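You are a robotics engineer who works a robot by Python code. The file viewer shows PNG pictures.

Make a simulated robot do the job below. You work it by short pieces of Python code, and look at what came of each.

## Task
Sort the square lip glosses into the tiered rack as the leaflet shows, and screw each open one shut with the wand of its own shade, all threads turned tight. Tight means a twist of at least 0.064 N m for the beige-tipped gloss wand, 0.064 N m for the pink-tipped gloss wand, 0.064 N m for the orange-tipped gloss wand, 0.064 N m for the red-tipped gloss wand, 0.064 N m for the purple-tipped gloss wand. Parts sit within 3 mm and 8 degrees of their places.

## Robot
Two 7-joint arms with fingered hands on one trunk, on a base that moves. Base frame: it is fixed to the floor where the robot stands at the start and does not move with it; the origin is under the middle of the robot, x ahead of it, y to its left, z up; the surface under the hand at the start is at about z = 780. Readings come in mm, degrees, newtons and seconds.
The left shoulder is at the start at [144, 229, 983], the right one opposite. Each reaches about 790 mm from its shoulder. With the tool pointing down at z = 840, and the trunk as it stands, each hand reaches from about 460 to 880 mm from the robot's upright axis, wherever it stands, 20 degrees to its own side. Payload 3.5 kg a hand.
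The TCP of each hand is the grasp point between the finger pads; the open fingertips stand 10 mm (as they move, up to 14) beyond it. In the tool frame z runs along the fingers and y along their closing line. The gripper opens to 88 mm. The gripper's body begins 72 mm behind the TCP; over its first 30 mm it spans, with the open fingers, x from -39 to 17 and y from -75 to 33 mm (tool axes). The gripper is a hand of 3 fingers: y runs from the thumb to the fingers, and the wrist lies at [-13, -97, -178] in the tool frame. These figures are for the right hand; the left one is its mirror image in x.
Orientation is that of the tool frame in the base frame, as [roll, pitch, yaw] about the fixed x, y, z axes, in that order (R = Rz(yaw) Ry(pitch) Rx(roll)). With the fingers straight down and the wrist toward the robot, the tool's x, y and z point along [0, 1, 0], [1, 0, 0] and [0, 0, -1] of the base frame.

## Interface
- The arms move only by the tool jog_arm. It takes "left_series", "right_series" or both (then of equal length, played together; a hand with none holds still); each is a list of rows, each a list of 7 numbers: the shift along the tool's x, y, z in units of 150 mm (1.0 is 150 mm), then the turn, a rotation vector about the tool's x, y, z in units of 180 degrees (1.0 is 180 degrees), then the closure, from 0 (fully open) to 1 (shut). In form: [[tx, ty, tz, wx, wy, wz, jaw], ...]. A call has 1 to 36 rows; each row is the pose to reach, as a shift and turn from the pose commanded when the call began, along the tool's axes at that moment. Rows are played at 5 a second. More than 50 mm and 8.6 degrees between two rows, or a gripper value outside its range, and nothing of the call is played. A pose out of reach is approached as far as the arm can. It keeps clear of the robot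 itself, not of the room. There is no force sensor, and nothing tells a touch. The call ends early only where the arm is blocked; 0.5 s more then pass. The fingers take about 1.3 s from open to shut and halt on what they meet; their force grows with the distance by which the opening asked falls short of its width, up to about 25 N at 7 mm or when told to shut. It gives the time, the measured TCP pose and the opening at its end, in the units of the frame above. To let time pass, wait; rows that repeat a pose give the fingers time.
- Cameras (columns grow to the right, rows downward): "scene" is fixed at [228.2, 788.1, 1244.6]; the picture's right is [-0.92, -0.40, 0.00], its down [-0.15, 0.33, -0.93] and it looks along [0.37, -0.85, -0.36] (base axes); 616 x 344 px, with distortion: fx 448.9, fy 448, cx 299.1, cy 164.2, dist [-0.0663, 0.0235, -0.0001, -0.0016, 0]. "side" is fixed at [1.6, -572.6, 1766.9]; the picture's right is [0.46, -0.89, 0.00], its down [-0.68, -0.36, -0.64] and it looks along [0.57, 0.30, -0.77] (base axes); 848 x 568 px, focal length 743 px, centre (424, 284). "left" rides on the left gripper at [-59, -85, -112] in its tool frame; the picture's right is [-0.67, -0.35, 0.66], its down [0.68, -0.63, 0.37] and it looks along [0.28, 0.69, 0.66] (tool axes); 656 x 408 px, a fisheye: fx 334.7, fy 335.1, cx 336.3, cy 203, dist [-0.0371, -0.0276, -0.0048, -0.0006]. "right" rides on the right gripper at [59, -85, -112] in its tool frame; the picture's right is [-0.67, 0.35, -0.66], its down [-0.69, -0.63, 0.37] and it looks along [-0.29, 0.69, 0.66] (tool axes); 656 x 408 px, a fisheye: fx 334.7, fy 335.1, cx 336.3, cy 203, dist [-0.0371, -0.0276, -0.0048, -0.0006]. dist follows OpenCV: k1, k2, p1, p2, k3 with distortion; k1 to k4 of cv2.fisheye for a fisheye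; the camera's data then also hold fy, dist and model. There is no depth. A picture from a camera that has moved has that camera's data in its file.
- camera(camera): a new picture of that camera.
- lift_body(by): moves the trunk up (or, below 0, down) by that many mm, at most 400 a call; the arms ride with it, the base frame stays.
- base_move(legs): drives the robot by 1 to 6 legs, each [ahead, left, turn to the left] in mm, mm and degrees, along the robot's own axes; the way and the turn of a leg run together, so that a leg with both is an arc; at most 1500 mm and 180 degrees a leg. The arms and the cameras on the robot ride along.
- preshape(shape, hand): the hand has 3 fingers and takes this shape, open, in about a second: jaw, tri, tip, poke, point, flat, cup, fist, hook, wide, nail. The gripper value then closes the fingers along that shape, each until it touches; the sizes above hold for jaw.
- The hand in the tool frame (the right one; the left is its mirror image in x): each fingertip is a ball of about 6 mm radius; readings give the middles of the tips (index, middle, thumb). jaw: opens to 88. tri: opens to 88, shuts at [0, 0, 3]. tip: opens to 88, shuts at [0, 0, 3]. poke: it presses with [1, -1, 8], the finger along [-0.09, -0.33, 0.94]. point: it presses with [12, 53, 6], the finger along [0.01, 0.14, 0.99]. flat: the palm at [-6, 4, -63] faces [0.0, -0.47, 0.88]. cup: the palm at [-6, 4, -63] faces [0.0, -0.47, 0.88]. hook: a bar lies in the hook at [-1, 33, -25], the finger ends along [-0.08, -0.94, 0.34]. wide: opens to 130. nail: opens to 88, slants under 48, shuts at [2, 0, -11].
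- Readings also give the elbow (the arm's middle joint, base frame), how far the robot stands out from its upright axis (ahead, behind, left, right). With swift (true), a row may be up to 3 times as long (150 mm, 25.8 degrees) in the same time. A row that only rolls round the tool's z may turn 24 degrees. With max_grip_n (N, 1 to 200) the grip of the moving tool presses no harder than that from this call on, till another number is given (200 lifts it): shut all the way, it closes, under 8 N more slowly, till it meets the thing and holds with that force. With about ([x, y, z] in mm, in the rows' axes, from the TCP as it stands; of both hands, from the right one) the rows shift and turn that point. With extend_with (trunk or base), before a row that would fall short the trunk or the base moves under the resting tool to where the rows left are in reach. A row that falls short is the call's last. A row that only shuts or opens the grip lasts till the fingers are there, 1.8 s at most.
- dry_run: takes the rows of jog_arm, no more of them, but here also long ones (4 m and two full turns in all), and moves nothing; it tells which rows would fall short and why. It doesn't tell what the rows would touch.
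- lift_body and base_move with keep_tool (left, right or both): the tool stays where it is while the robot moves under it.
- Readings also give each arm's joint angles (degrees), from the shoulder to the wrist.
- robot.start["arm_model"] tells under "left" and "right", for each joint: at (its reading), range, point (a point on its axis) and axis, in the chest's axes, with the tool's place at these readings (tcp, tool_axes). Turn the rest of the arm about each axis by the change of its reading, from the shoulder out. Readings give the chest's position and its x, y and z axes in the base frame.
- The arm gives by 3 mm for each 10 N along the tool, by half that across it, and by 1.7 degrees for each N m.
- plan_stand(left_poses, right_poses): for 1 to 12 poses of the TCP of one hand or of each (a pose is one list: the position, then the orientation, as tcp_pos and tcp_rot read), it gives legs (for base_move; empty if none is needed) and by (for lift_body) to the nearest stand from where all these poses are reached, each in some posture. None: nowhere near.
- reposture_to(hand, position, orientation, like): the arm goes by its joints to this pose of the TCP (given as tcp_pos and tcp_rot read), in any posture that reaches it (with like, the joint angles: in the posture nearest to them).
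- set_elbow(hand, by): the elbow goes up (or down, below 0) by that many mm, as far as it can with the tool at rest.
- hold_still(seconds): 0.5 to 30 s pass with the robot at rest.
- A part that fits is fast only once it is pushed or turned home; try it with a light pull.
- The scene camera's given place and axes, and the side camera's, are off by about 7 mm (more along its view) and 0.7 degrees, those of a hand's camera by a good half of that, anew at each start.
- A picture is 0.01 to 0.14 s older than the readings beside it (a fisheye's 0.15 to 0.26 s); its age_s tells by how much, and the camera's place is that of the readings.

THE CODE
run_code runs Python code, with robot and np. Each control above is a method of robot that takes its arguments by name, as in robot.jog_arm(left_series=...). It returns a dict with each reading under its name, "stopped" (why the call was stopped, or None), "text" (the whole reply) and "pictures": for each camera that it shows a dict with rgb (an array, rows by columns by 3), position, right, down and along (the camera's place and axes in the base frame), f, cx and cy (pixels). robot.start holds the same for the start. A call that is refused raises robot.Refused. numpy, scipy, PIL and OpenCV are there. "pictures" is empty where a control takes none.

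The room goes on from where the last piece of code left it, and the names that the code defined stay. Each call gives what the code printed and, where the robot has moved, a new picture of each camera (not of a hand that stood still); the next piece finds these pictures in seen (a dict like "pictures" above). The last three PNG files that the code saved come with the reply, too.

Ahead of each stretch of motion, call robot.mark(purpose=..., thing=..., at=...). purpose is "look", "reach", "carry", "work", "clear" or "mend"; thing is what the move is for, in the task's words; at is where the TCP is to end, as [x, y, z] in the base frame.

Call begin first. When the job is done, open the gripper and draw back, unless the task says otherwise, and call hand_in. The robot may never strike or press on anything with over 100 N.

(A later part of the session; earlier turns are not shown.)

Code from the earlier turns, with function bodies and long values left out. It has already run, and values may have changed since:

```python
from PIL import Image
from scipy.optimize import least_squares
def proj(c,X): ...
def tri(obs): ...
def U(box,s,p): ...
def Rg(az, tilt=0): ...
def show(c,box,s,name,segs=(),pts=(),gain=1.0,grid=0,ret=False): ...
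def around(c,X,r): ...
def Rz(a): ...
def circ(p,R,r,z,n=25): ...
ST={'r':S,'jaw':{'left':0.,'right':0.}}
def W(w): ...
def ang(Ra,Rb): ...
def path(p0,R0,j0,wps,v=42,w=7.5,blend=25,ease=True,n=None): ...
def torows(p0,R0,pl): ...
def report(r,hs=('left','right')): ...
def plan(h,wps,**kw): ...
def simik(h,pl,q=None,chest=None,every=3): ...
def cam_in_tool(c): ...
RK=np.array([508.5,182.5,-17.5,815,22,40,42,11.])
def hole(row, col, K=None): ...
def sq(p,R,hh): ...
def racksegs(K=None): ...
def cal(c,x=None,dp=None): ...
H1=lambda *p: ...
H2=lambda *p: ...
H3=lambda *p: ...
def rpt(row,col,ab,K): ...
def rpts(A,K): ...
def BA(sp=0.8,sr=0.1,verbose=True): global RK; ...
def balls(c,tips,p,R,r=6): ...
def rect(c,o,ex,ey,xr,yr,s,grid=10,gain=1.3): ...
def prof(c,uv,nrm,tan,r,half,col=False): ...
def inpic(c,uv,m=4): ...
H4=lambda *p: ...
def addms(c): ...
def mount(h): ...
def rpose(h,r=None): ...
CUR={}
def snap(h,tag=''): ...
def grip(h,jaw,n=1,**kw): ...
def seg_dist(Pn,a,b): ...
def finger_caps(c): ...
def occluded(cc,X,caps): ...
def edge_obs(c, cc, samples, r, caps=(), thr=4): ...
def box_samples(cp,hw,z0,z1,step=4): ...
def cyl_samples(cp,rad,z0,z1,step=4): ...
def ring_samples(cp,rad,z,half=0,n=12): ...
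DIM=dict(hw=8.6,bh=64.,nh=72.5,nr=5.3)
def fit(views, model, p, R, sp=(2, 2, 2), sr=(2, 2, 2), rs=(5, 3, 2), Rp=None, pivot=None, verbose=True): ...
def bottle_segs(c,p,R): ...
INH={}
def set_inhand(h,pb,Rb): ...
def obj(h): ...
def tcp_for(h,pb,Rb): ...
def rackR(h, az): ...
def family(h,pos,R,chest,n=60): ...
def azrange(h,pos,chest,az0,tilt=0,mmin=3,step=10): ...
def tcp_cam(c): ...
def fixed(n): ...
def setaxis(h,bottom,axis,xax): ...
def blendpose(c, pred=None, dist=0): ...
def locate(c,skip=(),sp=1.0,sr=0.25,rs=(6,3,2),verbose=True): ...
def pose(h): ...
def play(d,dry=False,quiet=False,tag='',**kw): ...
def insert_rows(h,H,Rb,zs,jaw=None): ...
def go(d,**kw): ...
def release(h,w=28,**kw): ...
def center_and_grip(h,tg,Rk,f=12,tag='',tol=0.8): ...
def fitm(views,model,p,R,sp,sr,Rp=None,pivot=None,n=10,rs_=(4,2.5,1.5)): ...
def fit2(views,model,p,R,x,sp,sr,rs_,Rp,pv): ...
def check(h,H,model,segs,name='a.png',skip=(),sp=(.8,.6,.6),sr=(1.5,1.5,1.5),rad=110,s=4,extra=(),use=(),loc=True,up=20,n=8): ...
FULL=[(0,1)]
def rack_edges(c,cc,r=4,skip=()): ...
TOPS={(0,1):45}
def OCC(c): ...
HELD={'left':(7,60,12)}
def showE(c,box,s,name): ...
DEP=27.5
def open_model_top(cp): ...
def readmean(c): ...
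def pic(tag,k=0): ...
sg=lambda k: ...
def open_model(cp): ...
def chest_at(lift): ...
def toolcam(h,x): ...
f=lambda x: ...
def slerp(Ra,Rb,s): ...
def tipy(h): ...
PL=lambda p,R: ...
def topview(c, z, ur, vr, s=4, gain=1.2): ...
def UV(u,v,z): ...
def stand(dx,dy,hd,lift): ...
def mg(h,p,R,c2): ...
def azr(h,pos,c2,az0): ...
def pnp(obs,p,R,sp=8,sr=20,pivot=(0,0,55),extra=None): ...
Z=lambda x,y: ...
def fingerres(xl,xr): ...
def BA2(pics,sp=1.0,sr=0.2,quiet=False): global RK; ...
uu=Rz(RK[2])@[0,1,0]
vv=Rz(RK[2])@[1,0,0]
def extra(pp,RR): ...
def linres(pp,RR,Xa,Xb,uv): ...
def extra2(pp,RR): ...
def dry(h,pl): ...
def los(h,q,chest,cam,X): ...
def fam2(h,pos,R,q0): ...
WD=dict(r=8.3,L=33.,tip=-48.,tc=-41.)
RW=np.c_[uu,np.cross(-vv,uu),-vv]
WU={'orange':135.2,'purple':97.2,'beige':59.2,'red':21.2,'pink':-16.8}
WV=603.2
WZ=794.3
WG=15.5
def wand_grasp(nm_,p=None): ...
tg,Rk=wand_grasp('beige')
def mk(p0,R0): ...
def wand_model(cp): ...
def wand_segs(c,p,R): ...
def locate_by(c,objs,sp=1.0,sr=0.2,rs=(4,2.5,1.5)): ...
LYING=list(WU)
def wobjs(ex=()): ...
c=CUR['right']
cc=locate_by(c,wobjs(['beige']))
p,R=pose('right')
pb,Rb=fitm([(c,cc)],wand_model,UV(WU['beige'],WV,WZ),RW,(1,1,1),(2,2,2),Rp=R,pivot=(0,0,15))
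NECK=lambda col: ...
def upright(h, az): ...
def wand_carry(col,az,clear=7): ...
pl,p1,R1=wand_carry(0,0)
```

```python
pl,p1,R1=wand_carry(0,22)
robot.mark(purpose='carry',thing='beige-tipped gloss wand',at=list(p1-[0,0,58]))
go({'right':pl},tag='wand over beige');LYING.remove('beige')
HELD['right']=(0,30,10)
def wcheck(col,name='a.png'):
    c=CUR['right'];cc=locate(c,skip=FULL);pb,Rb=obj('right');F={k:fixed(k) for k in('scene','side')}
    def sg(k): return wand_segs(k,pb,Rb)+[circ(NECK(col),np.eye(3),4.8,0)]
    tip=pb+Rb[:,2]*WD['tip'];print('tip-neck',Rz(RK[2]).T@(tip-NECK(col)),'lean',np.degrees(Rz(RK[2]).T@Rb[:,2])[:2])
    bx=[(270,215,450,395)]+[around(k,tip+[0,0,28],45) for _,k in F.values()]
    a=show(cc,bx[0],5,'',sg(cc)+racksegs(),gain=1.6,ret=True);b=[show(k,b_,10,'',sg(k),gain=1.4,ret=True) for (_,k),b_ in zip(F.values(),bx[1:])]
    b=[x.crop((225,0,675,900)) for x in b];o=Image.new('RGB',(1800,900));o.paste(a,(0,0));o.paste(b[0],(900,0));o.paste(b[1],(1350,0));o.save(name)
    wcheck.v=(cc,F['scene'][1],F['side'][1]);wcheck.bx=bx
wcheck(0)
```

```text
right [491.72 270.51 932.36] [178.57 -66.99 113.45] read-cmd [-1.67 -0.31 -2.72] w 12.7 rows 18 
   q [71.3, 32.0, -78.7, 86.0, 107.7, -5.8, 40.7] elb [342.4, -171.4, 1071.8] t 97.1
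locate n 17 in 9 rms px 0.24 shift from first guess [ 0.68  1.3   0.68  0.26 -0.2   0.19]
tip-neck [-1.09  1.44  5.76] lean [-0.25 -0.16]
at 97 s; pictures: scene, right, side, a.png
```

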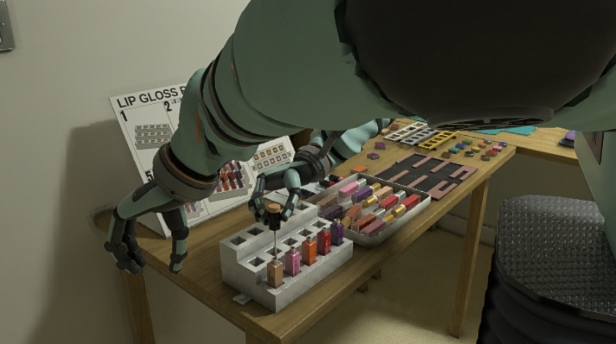

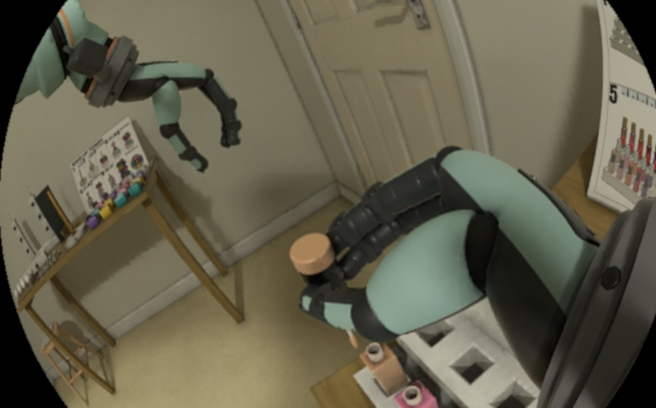

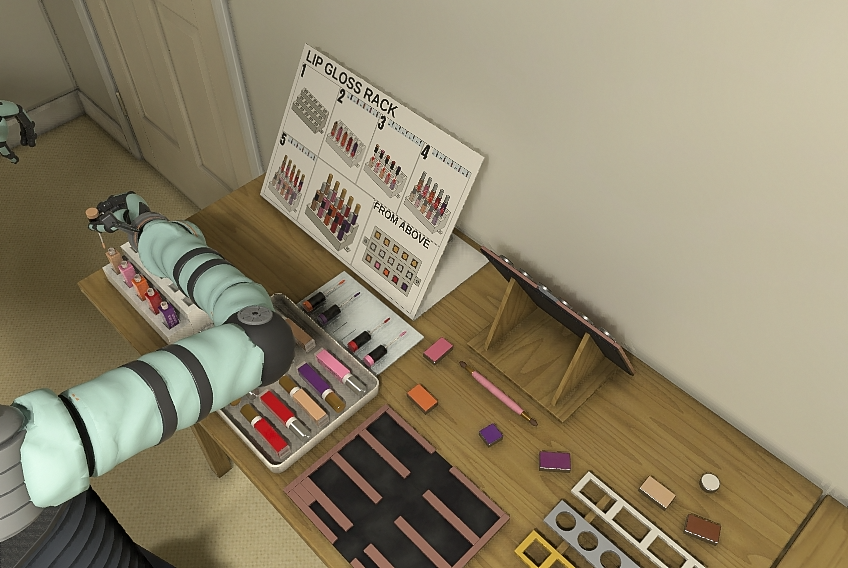

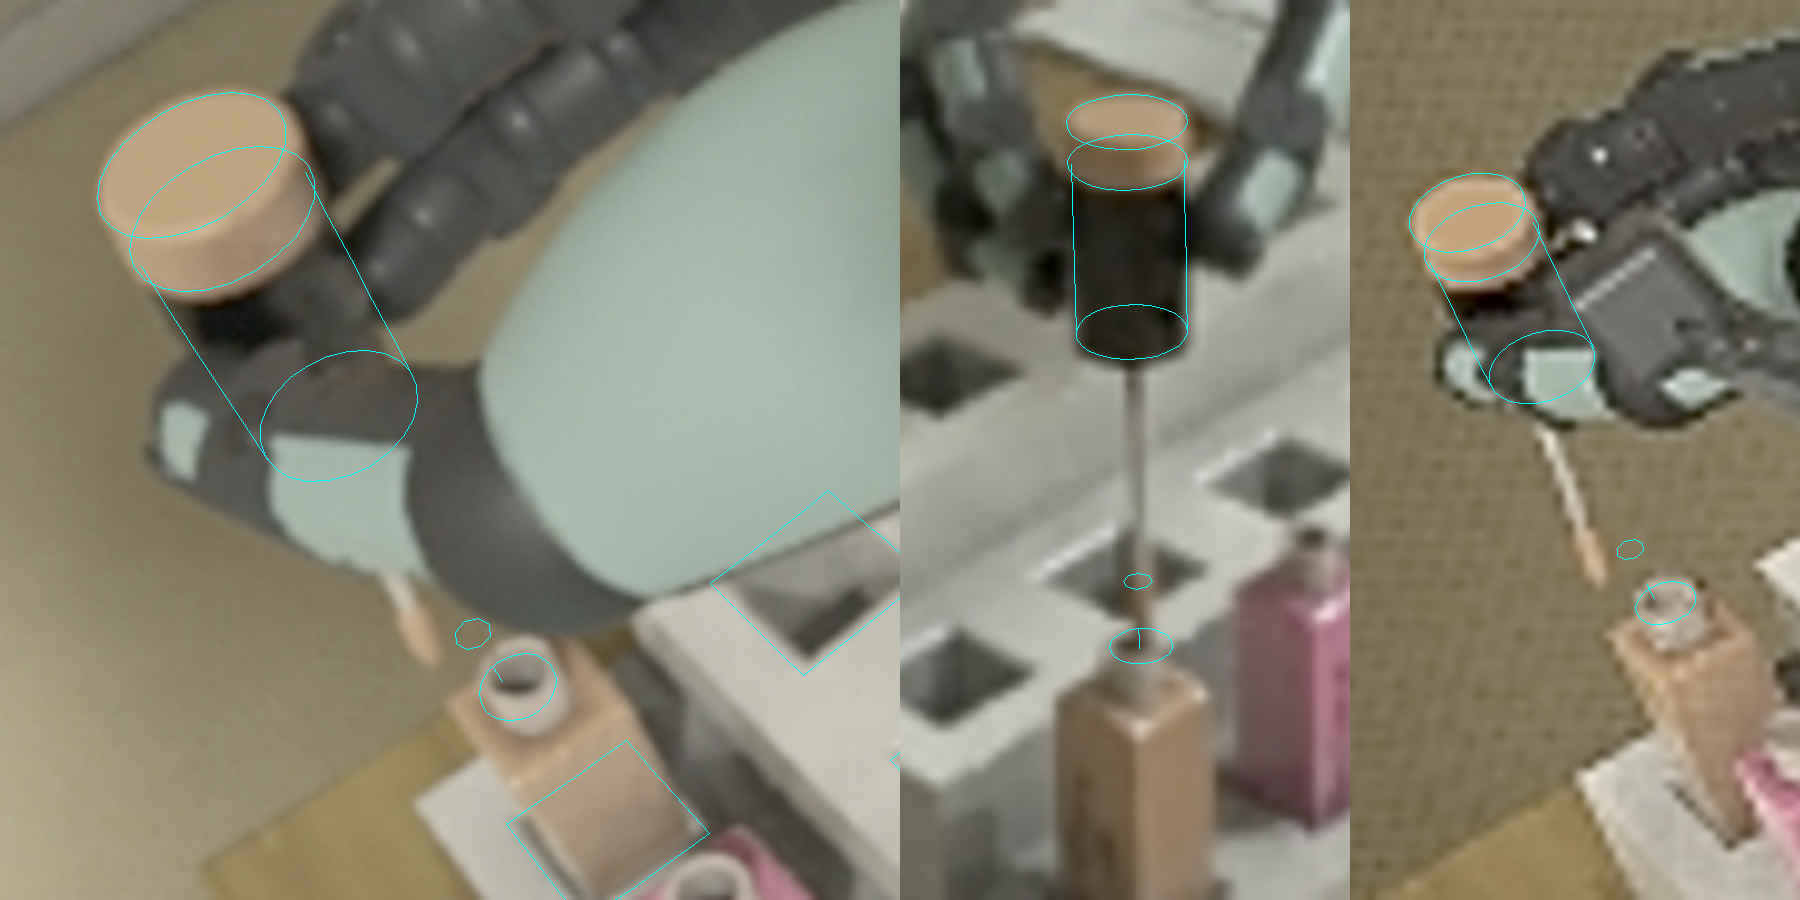

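```python
def wpx(p):
    x,y=p
    if x<900: return wcheck.v[0],U(wcheck.bx[0],5,(x,y))
    if x<1350: return wcheck.v[1],U(wcheck.bx[1],10,(x-900+225,y))
    return wcheck.v[2],U(wcheck.bx[2],10,(x-1350+225,y))
def wsolve(col,tips,tops,necks):
    N,rn=tri([wpx(p) for p in necks]);print('neck-model',Rz(RK[2]).T@(N-NECK(col)),rn)
    obs=[(wpx(p)[0],(0,0,WD['tc']),wpx(p)[1],.5) for p in tips]+[(wpx(p)[0],(0,0,WD['L']),wpx(p)[1],.5) for p in tops]
    pb,Rb=pnp(obs,*obj('right'),sp=3,sr=10,pivot=(0,0,15));set_inhand('right',pb,Rb)
    print('tip-neck',Rz(RK[2]).T@(pb+Rb[:,2]*WD['tip']-N),'lean',np.degrees(Rz(RK[2]).T@Rb[:,2])[:2]);return N
N=wsolve(0,[(418,633),(1140,590),(1590,555)],[(193,165),(1128,122),(1468,213)],[(522,672),(1140,648),(1666,600)])
print(ST['r']['right_fingertips'])
```

```text
neck-model [0.62 0.69 0.1 ] [array([-0.7,  1.6]), array([-0.5, -0.2]), array([ 0.1, -0.1])]
pnp res [ 0.47  0.28  0.52  2.05 -0.1  -1.16 -0.19 -0.32  0.52 -0.87  0.33  0.09] x [-1.04  0.72  0.44  4.53  2.38  0.02]
in hand [-14.33  -1.18  10.56] axis [ 88.36   1.8  -46.79] xaxis [-1.59 99.98  0.84]
tip-neck [-7.03  5.2   6.34] lean [ 3.39 -3.75]
[[5.3, 12.1, 4.3], [-8.4, 10.9, 2.7], [0.1, -13.7, 1.2]]
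at 97 s; pictures: none, as the robot has not moved
```

```python
def azof(h): R=pose(h)[1];return np.degrees(np.arctan2(R[1,1],R[0,1]))
Nn=N-[0,0,0]
Rb2=upright('right',azof('right'));p1,R1=tcp_for('right',Nn+[0,0,2.5-WD['tip']],Rb2)
go({'right':plan('right',[(p1,R1,None,8)],w=5)},tag='wand lined')
wcheck(0)
```

```text
right [494.81 270.17 929.94] [178.32 -61.93 113.72] read-cmd [-0.65 -1.73 -1.2 ] w 12.8 rows 3 
   q [84.1, 32.8, -94.6, 86.7, 107.9, 4.1, 45.5] elb [357.8, -159.1, 1127.5] t 98.1
locate n 17 in 9 rms px 0.4 shift from first guess [-0.02  0.13 -0.52 -0.08  0.02  0.13]
tip-neck [ 0.18 -0.34  1.52] lean [0.08 0.35]
at 98 s; pictures: scene, right, side, a.png
```

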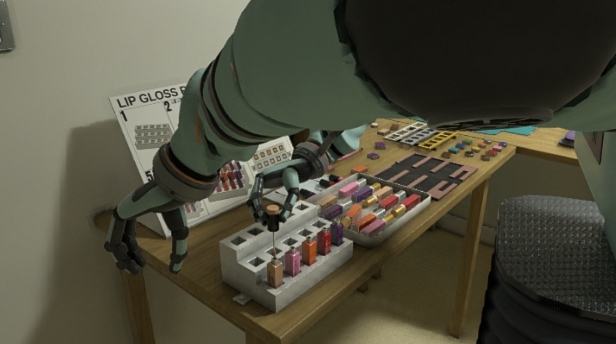

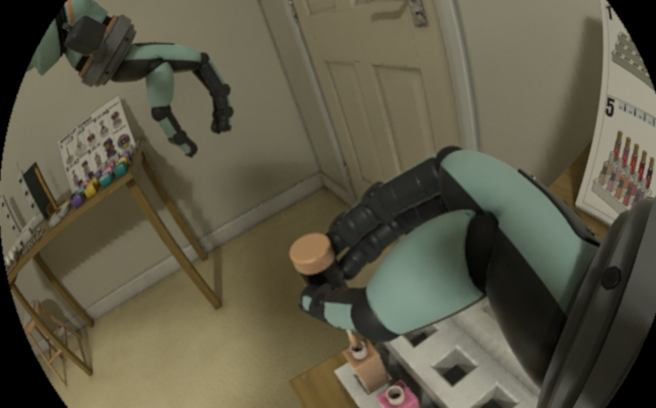

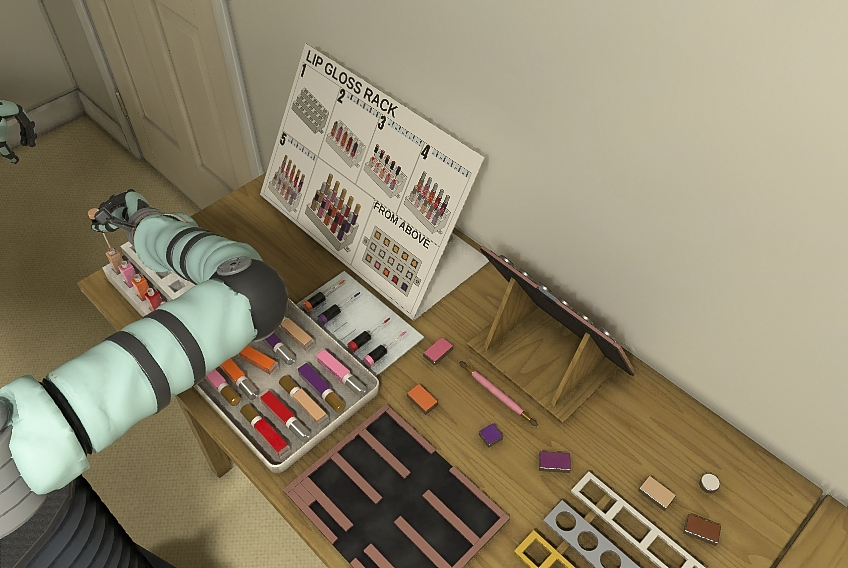

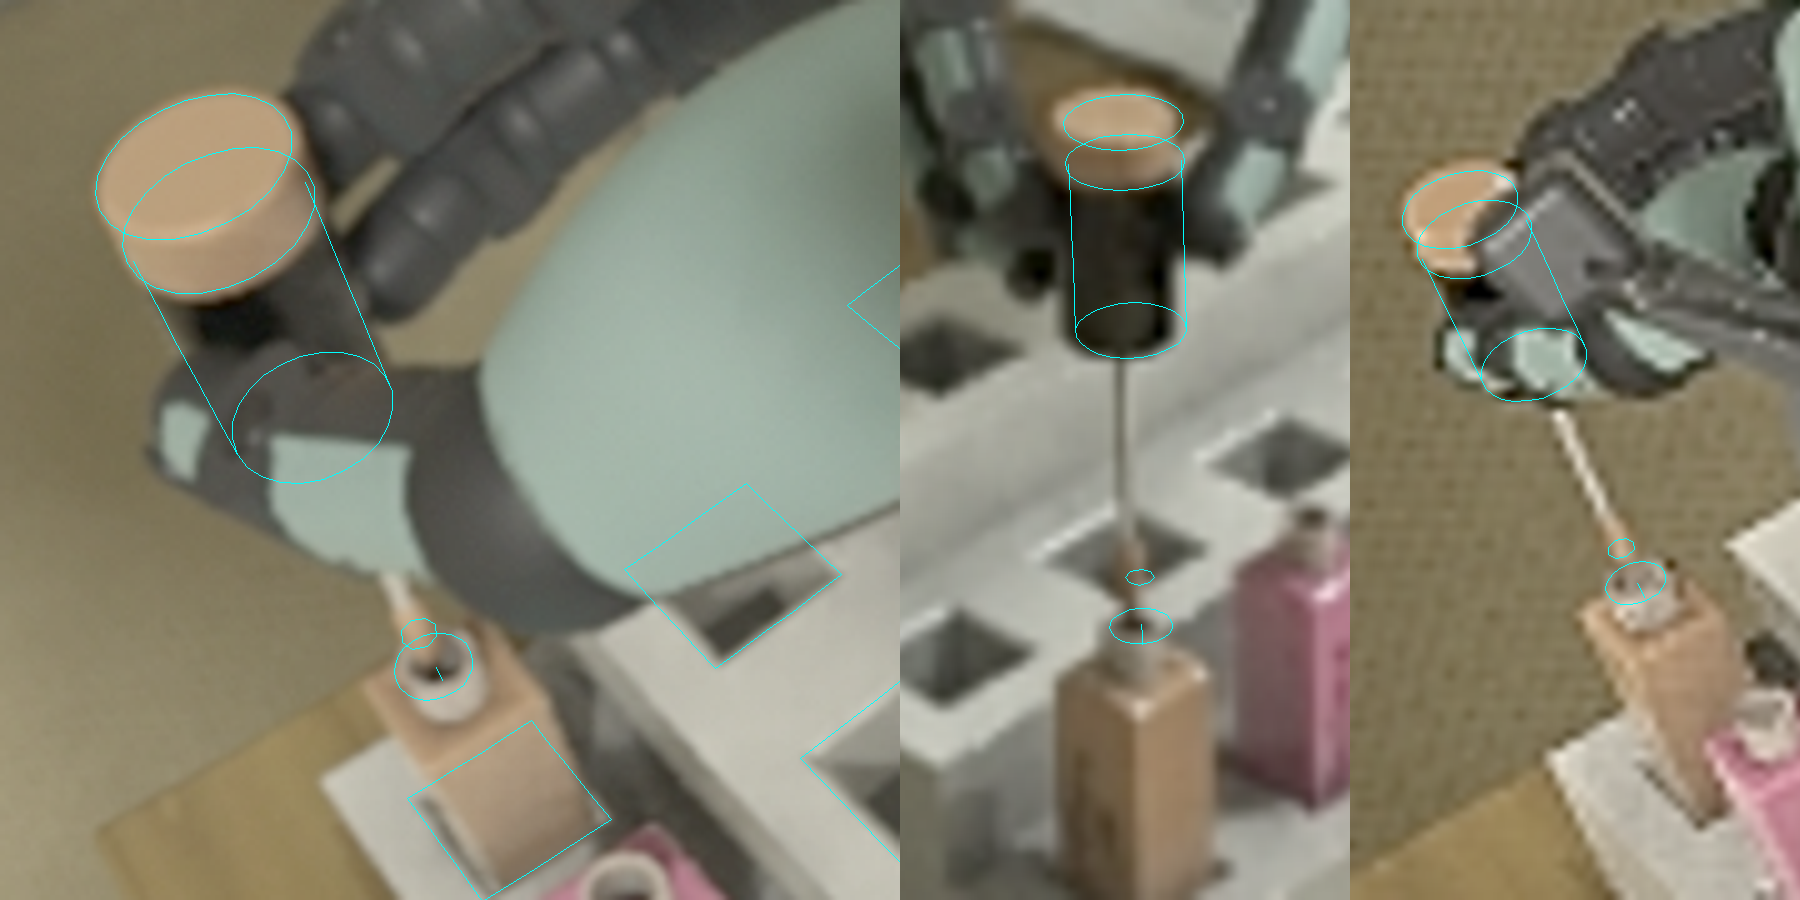

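```python
N=wsolve(0,[(418,633),(1132,572),(1622,543)],[(195,165),(1118,115),(1460,203)],[(438,662),(1137,626),(1640,580)])
def wand_rows(N,az,zs,jaw=1.):
    Rb2=upright('right',az);return [(*tcp_for('right',N+[0,0,z],Rb2),jaw) for z in zs]
go({'right':wand_rows(N,azof('right'),[50,46,41,33,23,13,5,0,-2])},tag='wand down')
def vcheck(h,col,name='a.png',segs=lambda k:[],box=None,z=25):
    c=CUR[h];cc=locate(c,skip=FULL);F={k:fixed(k) for k in('scene','side')};X=NECK(col)+[0,0,z-10]
    def sg(k): return segs(k)+[circ(NECK(col),np.eye(3),4.8,0)]
    bx=[box or around(cc,X,90)]+[around(k,X,30) for _,k in F.values()]
    a=show(cc,bx[0],5,'',sg(cc),gain=1.7,ret=True);b=[show(k,b_,15,'',sg(k),gain=1.5,ret=True).crop((225,0,675,900)) for (_,k),b_ in zip(F.values(),bx[1:])]
    o=Image.new('RGB',(1800,900));o.paste(a,(0,0));o.paste(b[0],(900,0));o.paste(b[1],(1350,0));o.save(name)
vcheck('right',0,segs=lambda k:wand_segs(k,*obj('right')))
print(Rz(RK[2]).T@(obj('right')[0]-N))
```

```text
neck-model [ 0.76  0.22 -0.12] [array([0., 0.]), array([-0.1, -0. ]), array([-0.,  0.])]
pnp res [ 0.33 -0.75  1.35  0.76 -0.22  0.69  0.   -0.81  1.32  0.83  0.4   1.21] x [ 0.08 -0.29  0.28  0.38 -0.08 -0.  ]
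in hand [-14.18  -1.16  10.24] axis [ 88.1    1.41 -47.3 ] xaxis [-1.25 99.99  0.66]
tip-neck [-0.47 -0.37  1.91] lean [ 0.12 -0.04]
right [494.66 269.94 874.92] [178.53 -61.72 113.59] read-cmd [-0.81 -1.68 -1.16] w 12.7 rows 9 
   q [66.2, 27.5, -77.2, 79.0, 104.9, -9.2, 35.8] elb [327.6, -159.8, 1038.4] t 100.2
locate n 7 in 6 rms px 0.45 shift from first guess [-0.03  0.56  0.2   0.1  -0.02  0.02]
[-0.39  0.04 -2.04]
at 100 s; pictures: scene, right, side, a.png
```

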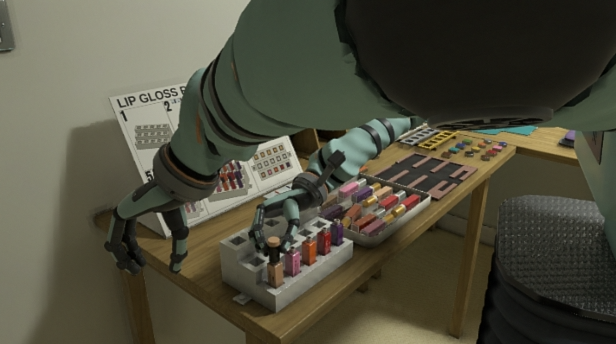

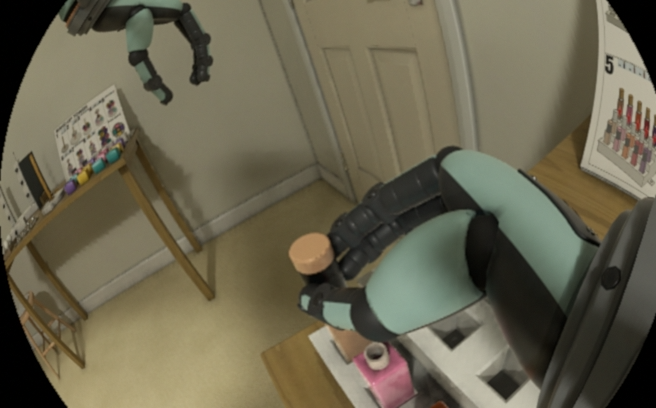

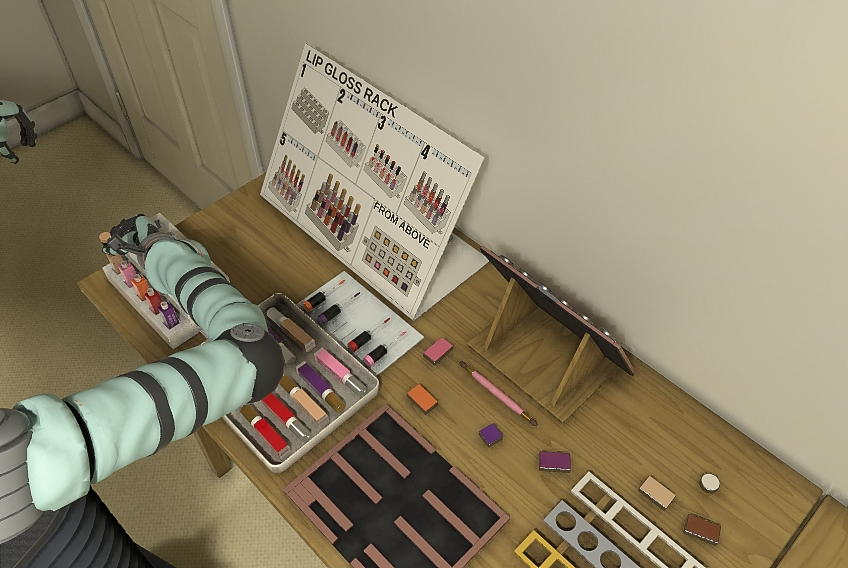

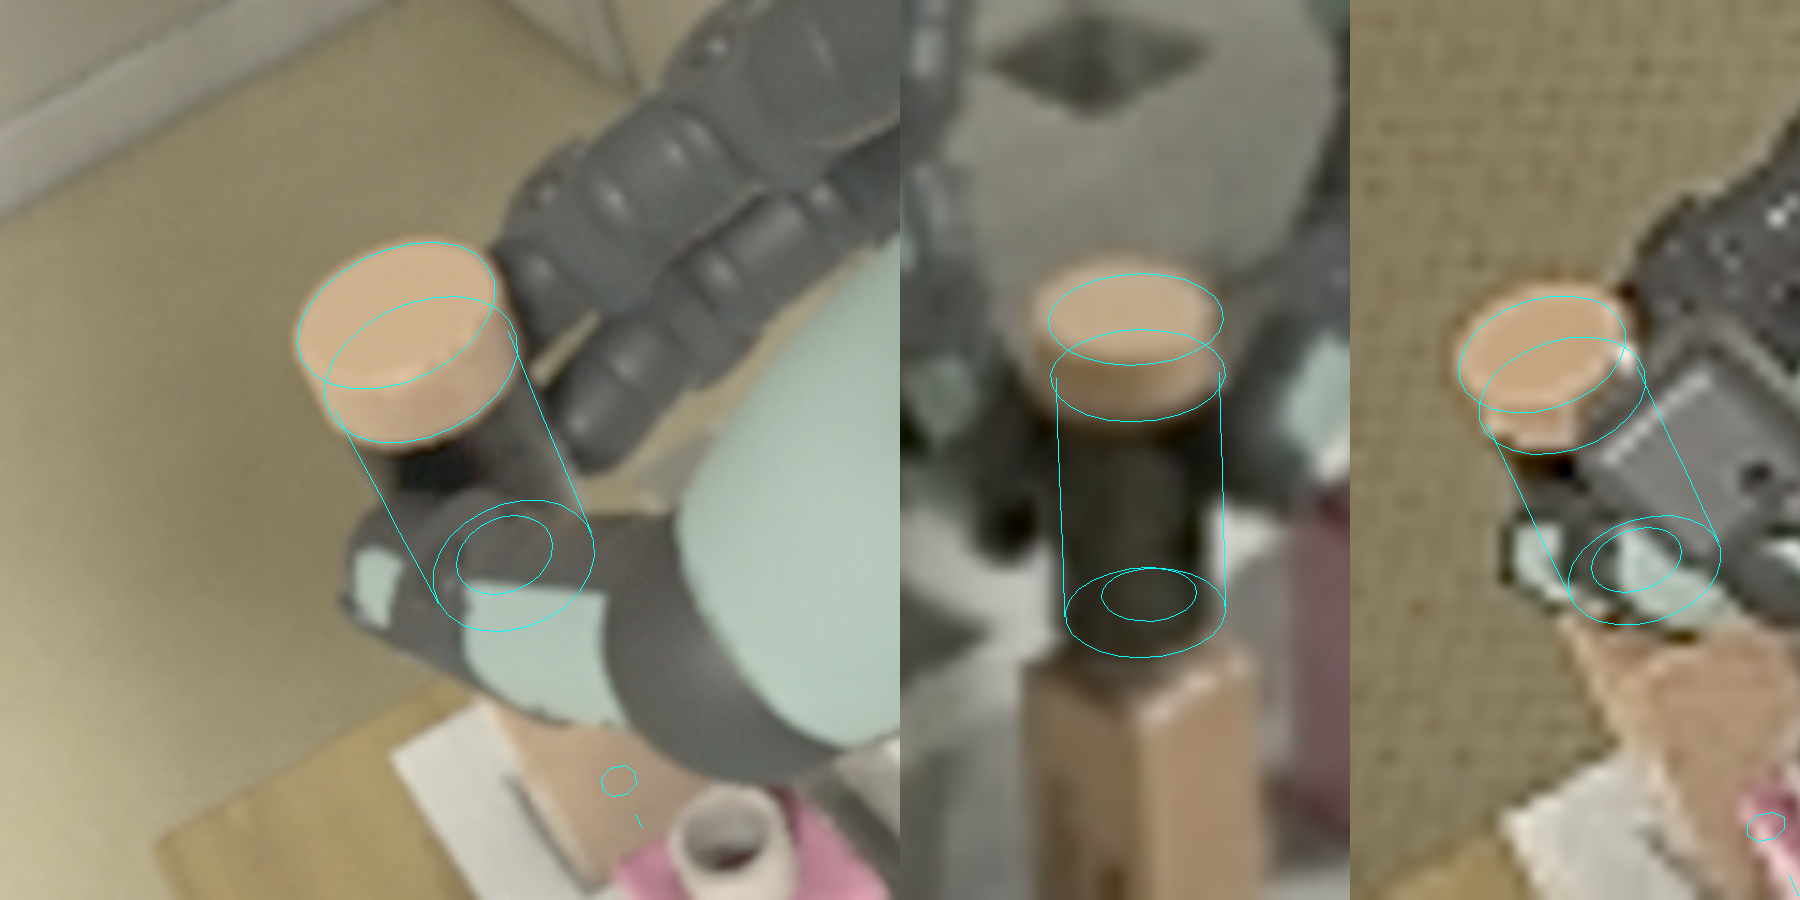

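```python
def wand_leave(p0,R0,nm_,jaw0):
    tg,Rk=wand_grasp(nm_);b=p0-R0[:,2]*38+[0,0,8]
    return path(p0,R0,jaw0,[(b,R0,jaw0,22),(b-uu*40+[0,0,40],slerp(R0,Rk,.2),W(26)),(tg+[0,0,95]-vv*25,slerp(R0,Rk,.9),W(26)),(tg+[0,0,24],Rk,W(25),28)],blend=25,w=8)
SC=np.array([2.1,-0.3,2.8])
def screw_pose(X,az): R=Rg(az);return X-R@SC,R
CAPTOP=NECK(0)+[0,0,WD['L']-3]
ph,Rh=screw_pose(CAPTOP+[0,0,22],15)
robot.mark(purpose='clear',thing='beige-tipped gloss wand',at=list(wand_grasp('pink')[0]+[0,0,24]))
release('right',30,tag='wand released');HELD.clear()
plr=wand_leave(*pose('right'),'pink',W(30))
pll=plan('left',[(ph+[8,35,25],Rh,W(30),30),(ph,Rh,W(30),20)])
n0=len(plr)-len(pll);pll=[(*pose('left'),W(30))]*n0+pll;print(len(plr),n0)
robot.mark(purpose='reach',thing='beige-tipped gloss wand',at=list(ph-[0,0,32]))
go({'right':plr,'left':pll},tag='over beige cap')
TOPS[(0,0)]=75
vcheck('left',0,segs=lambda k:wand_segs(k,NECK(0)+[.7,0,-3],np.eye(3)))
for a0 in(15,):
    X=CAPTOP-[0,0,10];print(dry('left',[(*screw_pose(X,a),.7) for a in range(a0,-310,-20)]))
```

```text
right [494.47 270.1  874.94] [178.58 -61.75 113.49] read-cmd [-0.46 -1.84 -1.13] w 28.3 rows 1 
   q [66.2, 27.5, -77.3, 79.0, 104.8, -9.1, 35.9] elb [327.6, -159.8, 1038.4] t 101.5
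18 8
right [ 551.24 -191.66  819.72] [179.85  21.76 162.24] read-cmd [-1.26  0.31 -0.37] w 25.5 rows 18 
   q [47.4, 70.2, -58.1, 85.1, 115.7, -38.3, -62.9] elb [211.2, -352.0, 1095.2] t 106.2
left [492.67 270.59 915.69] [179.92   0.06 105.01] read-cmd [-0.92  0.25 -1.09] w 29.2 rows 18 
   q [98.7, 53.1, -101.7, 118.0, 75.3, -87.6, 139.2] elb [334.8, 509.3, 1228.9] t 106.2
locate n 79 in 53 rms px 0.4 shift from first guess [ 0.51 -0.75 -0.63 -0.12 -0.23 -0.04]
left hand would fall short: row 11, 12, 13, 14, 15 (row 11: joint 3, 7 at its end (1 is at the shoulder); short by 2.0 mm and 83.0 degrees; another posture of the arm reaches the last pose; with extend_with the robot looks for a place from which the rows are in reach)
at 106 s; pictures: scene, right, left, side, a.png
```

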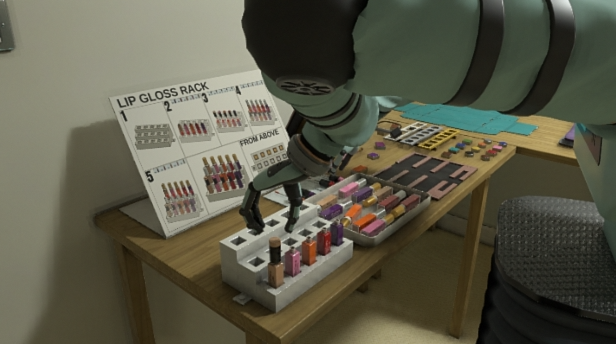

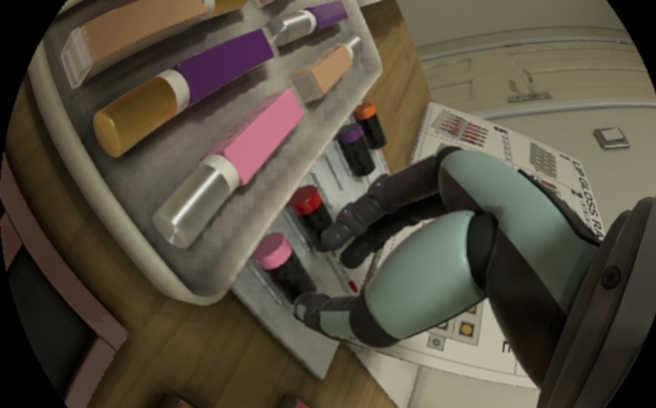

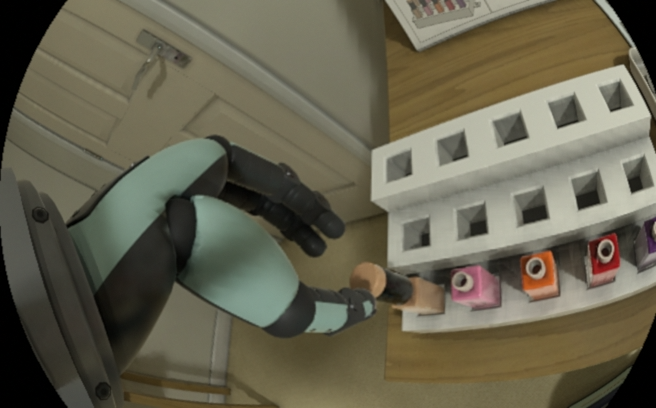

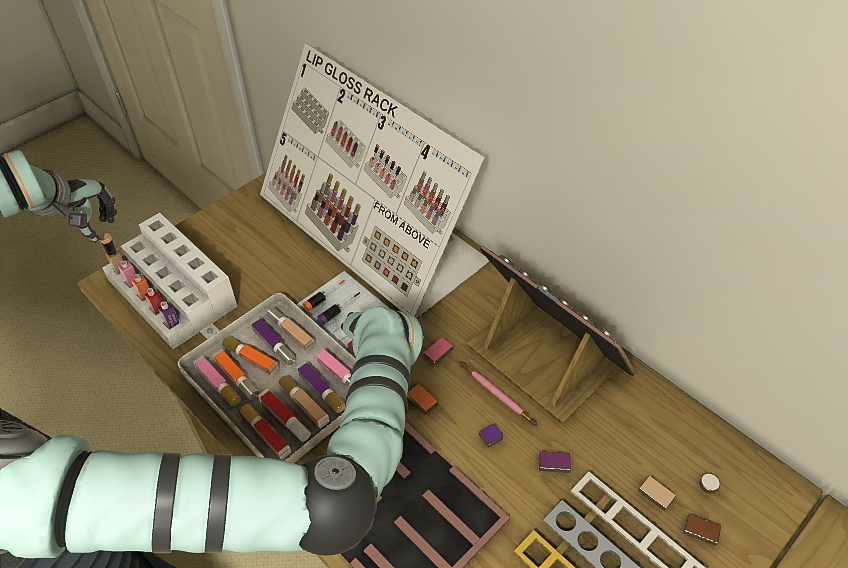

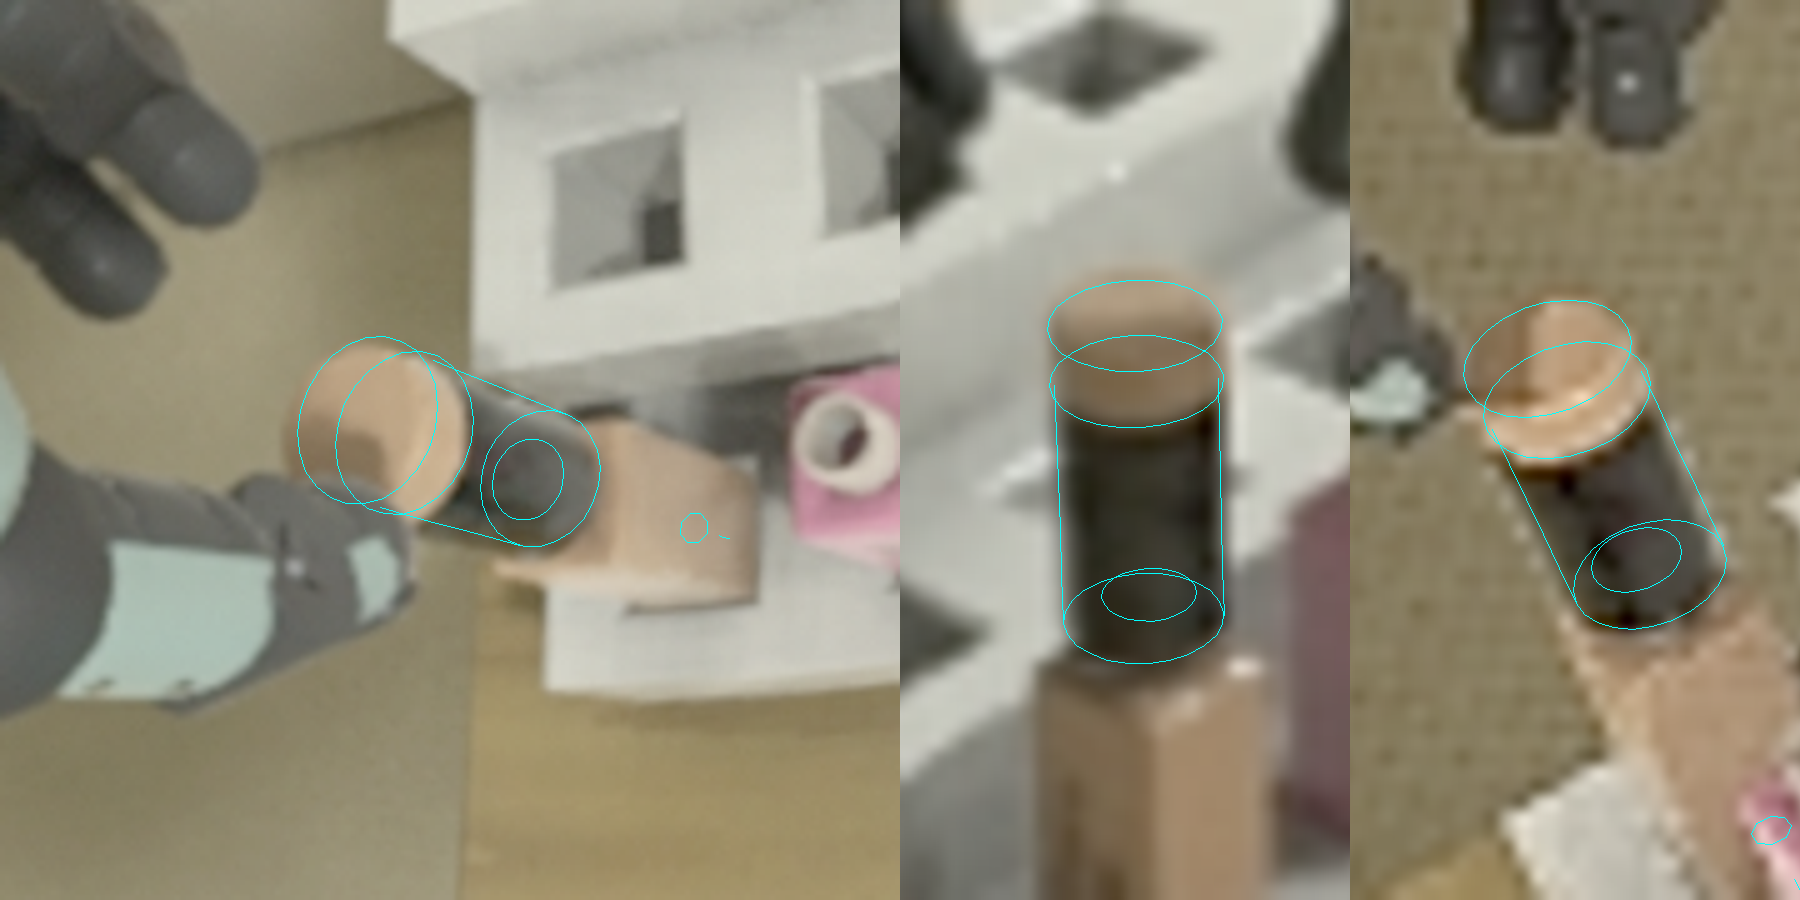

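```python
def cap_model(cp):
    up=cp[2]>WD['L']
    return cyl_samples(cp,WD['r'],2,WD['Lb']-4,3)+cyl_samples(cp,WD['rb'],WD['Lb']+1.5,WD['L']-1.5,1.5)+ring_samples(cp,WD['rb'],WD['L'],-1,n=14)+ring_samples(cp,WD['r'],0,1,n=12)+ring_samples(cp,WD['rb'],WD['Lb'],1,n=12)
def capfit(col,guess=-3,use=('scene','side'),h='left',name='a.png',sz=2.):
    c=CUR[h];cc=locate(c,skip=FULL);F={k:fixed(k) for k in('scene','side')}
    pb,Rb=fitm([(c,cc)]+[F[k] for k in use],cap_model,NECK(col)+[0,0,guess],np.eye(3),(1,1,sz),(1,1,.01),n=6,pivot=(0,0,-5))
    print('cap foot - neck top',Rz(RK[2]).T@(pb-NECK(col)),'lean',np.degrees(Rb[:2,2]))
    X=pb+[0,0,15];sg=lambda k:wand_segs(k,pb,Rb)[:5]
    a=show(cc,around(cc,X,75),6,'',sg(cc)+racksegs(),gain=1.6,ret=True);b=[show(k,around(k,X,30),15,'',sg(k),gain=1.5,ret=True).crop((225,0,675,900)) for _,k in F.values()]
    o=Image.new('RGB',(1800,900));o.paste(a,(0,0));o.paste(b[0],(900,0));o.paste(b[1],(1350,0));o.save(name)
    return pb,Rb
pb,Rb=capfit(0,name='b.png')
GD=WD['L']-10.5
X=pb+Rb[:,2]*GD;p1,R1=screw_pose(X,15)
go({'left':plan('left',[(p1,R1,W(26),14)])},tag='round beige cap')
pb,Rb=capfit(0);p,R=pose('left');print('cap point in tool',R.T@(pb+Rb[:,2]*GD-p))
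```

```text
locate n 79 in 53 rms px 0.4 shift from first guess [ 0.51 -0.75 -0.63 -0.12 -0.23 -0.04]
fit n 106/120 in 91 x [-0.2   0.11  0.61 -0.64  0.07 -0.  ] sd [0.31 0.34 0.35 0.63 0.61 0.01] costs [np.float64(39.2), np.float64(39.5), np.float64(39.6), np.float64(41.2)]
cap foot - neck top [-0.24  0.1  -2.39] lean [0.07 0.64]
left [492.51 271.39 884.69] [-179.85   -0.05  105.  ] read-cmd [-1.7   1.53  0.49] w 26.3 rows 4 
   q [94.8, 51.2, -102.6, 115.7, 71.2, -86.3, 139.7] elb [342.0, 507.0, 1203.3] t 107.5
locate n 74 in 50 rms px 0.26 shift from first guess [ 1.23  0.36 -0.27 -0.04 -0.38  0.16]
fit n 98/120 in 83 x [-0.17  0.29  0.55 -0.16  0.41  0.  ] sd [0.29 0.3  0.32 0.56 0.62 0.01] costs [np.float64(42.4), np.float64(42.5), np.float64(42.5), np.float64(42.5)]
cap foot - neck top [-0.22  0.25 -2.45] lean [0.41 0.16]
cap point in tool [ 1.33 -1.51  3.14]
at 107 s; pictures: scene, left, side, b.png, a.png
```

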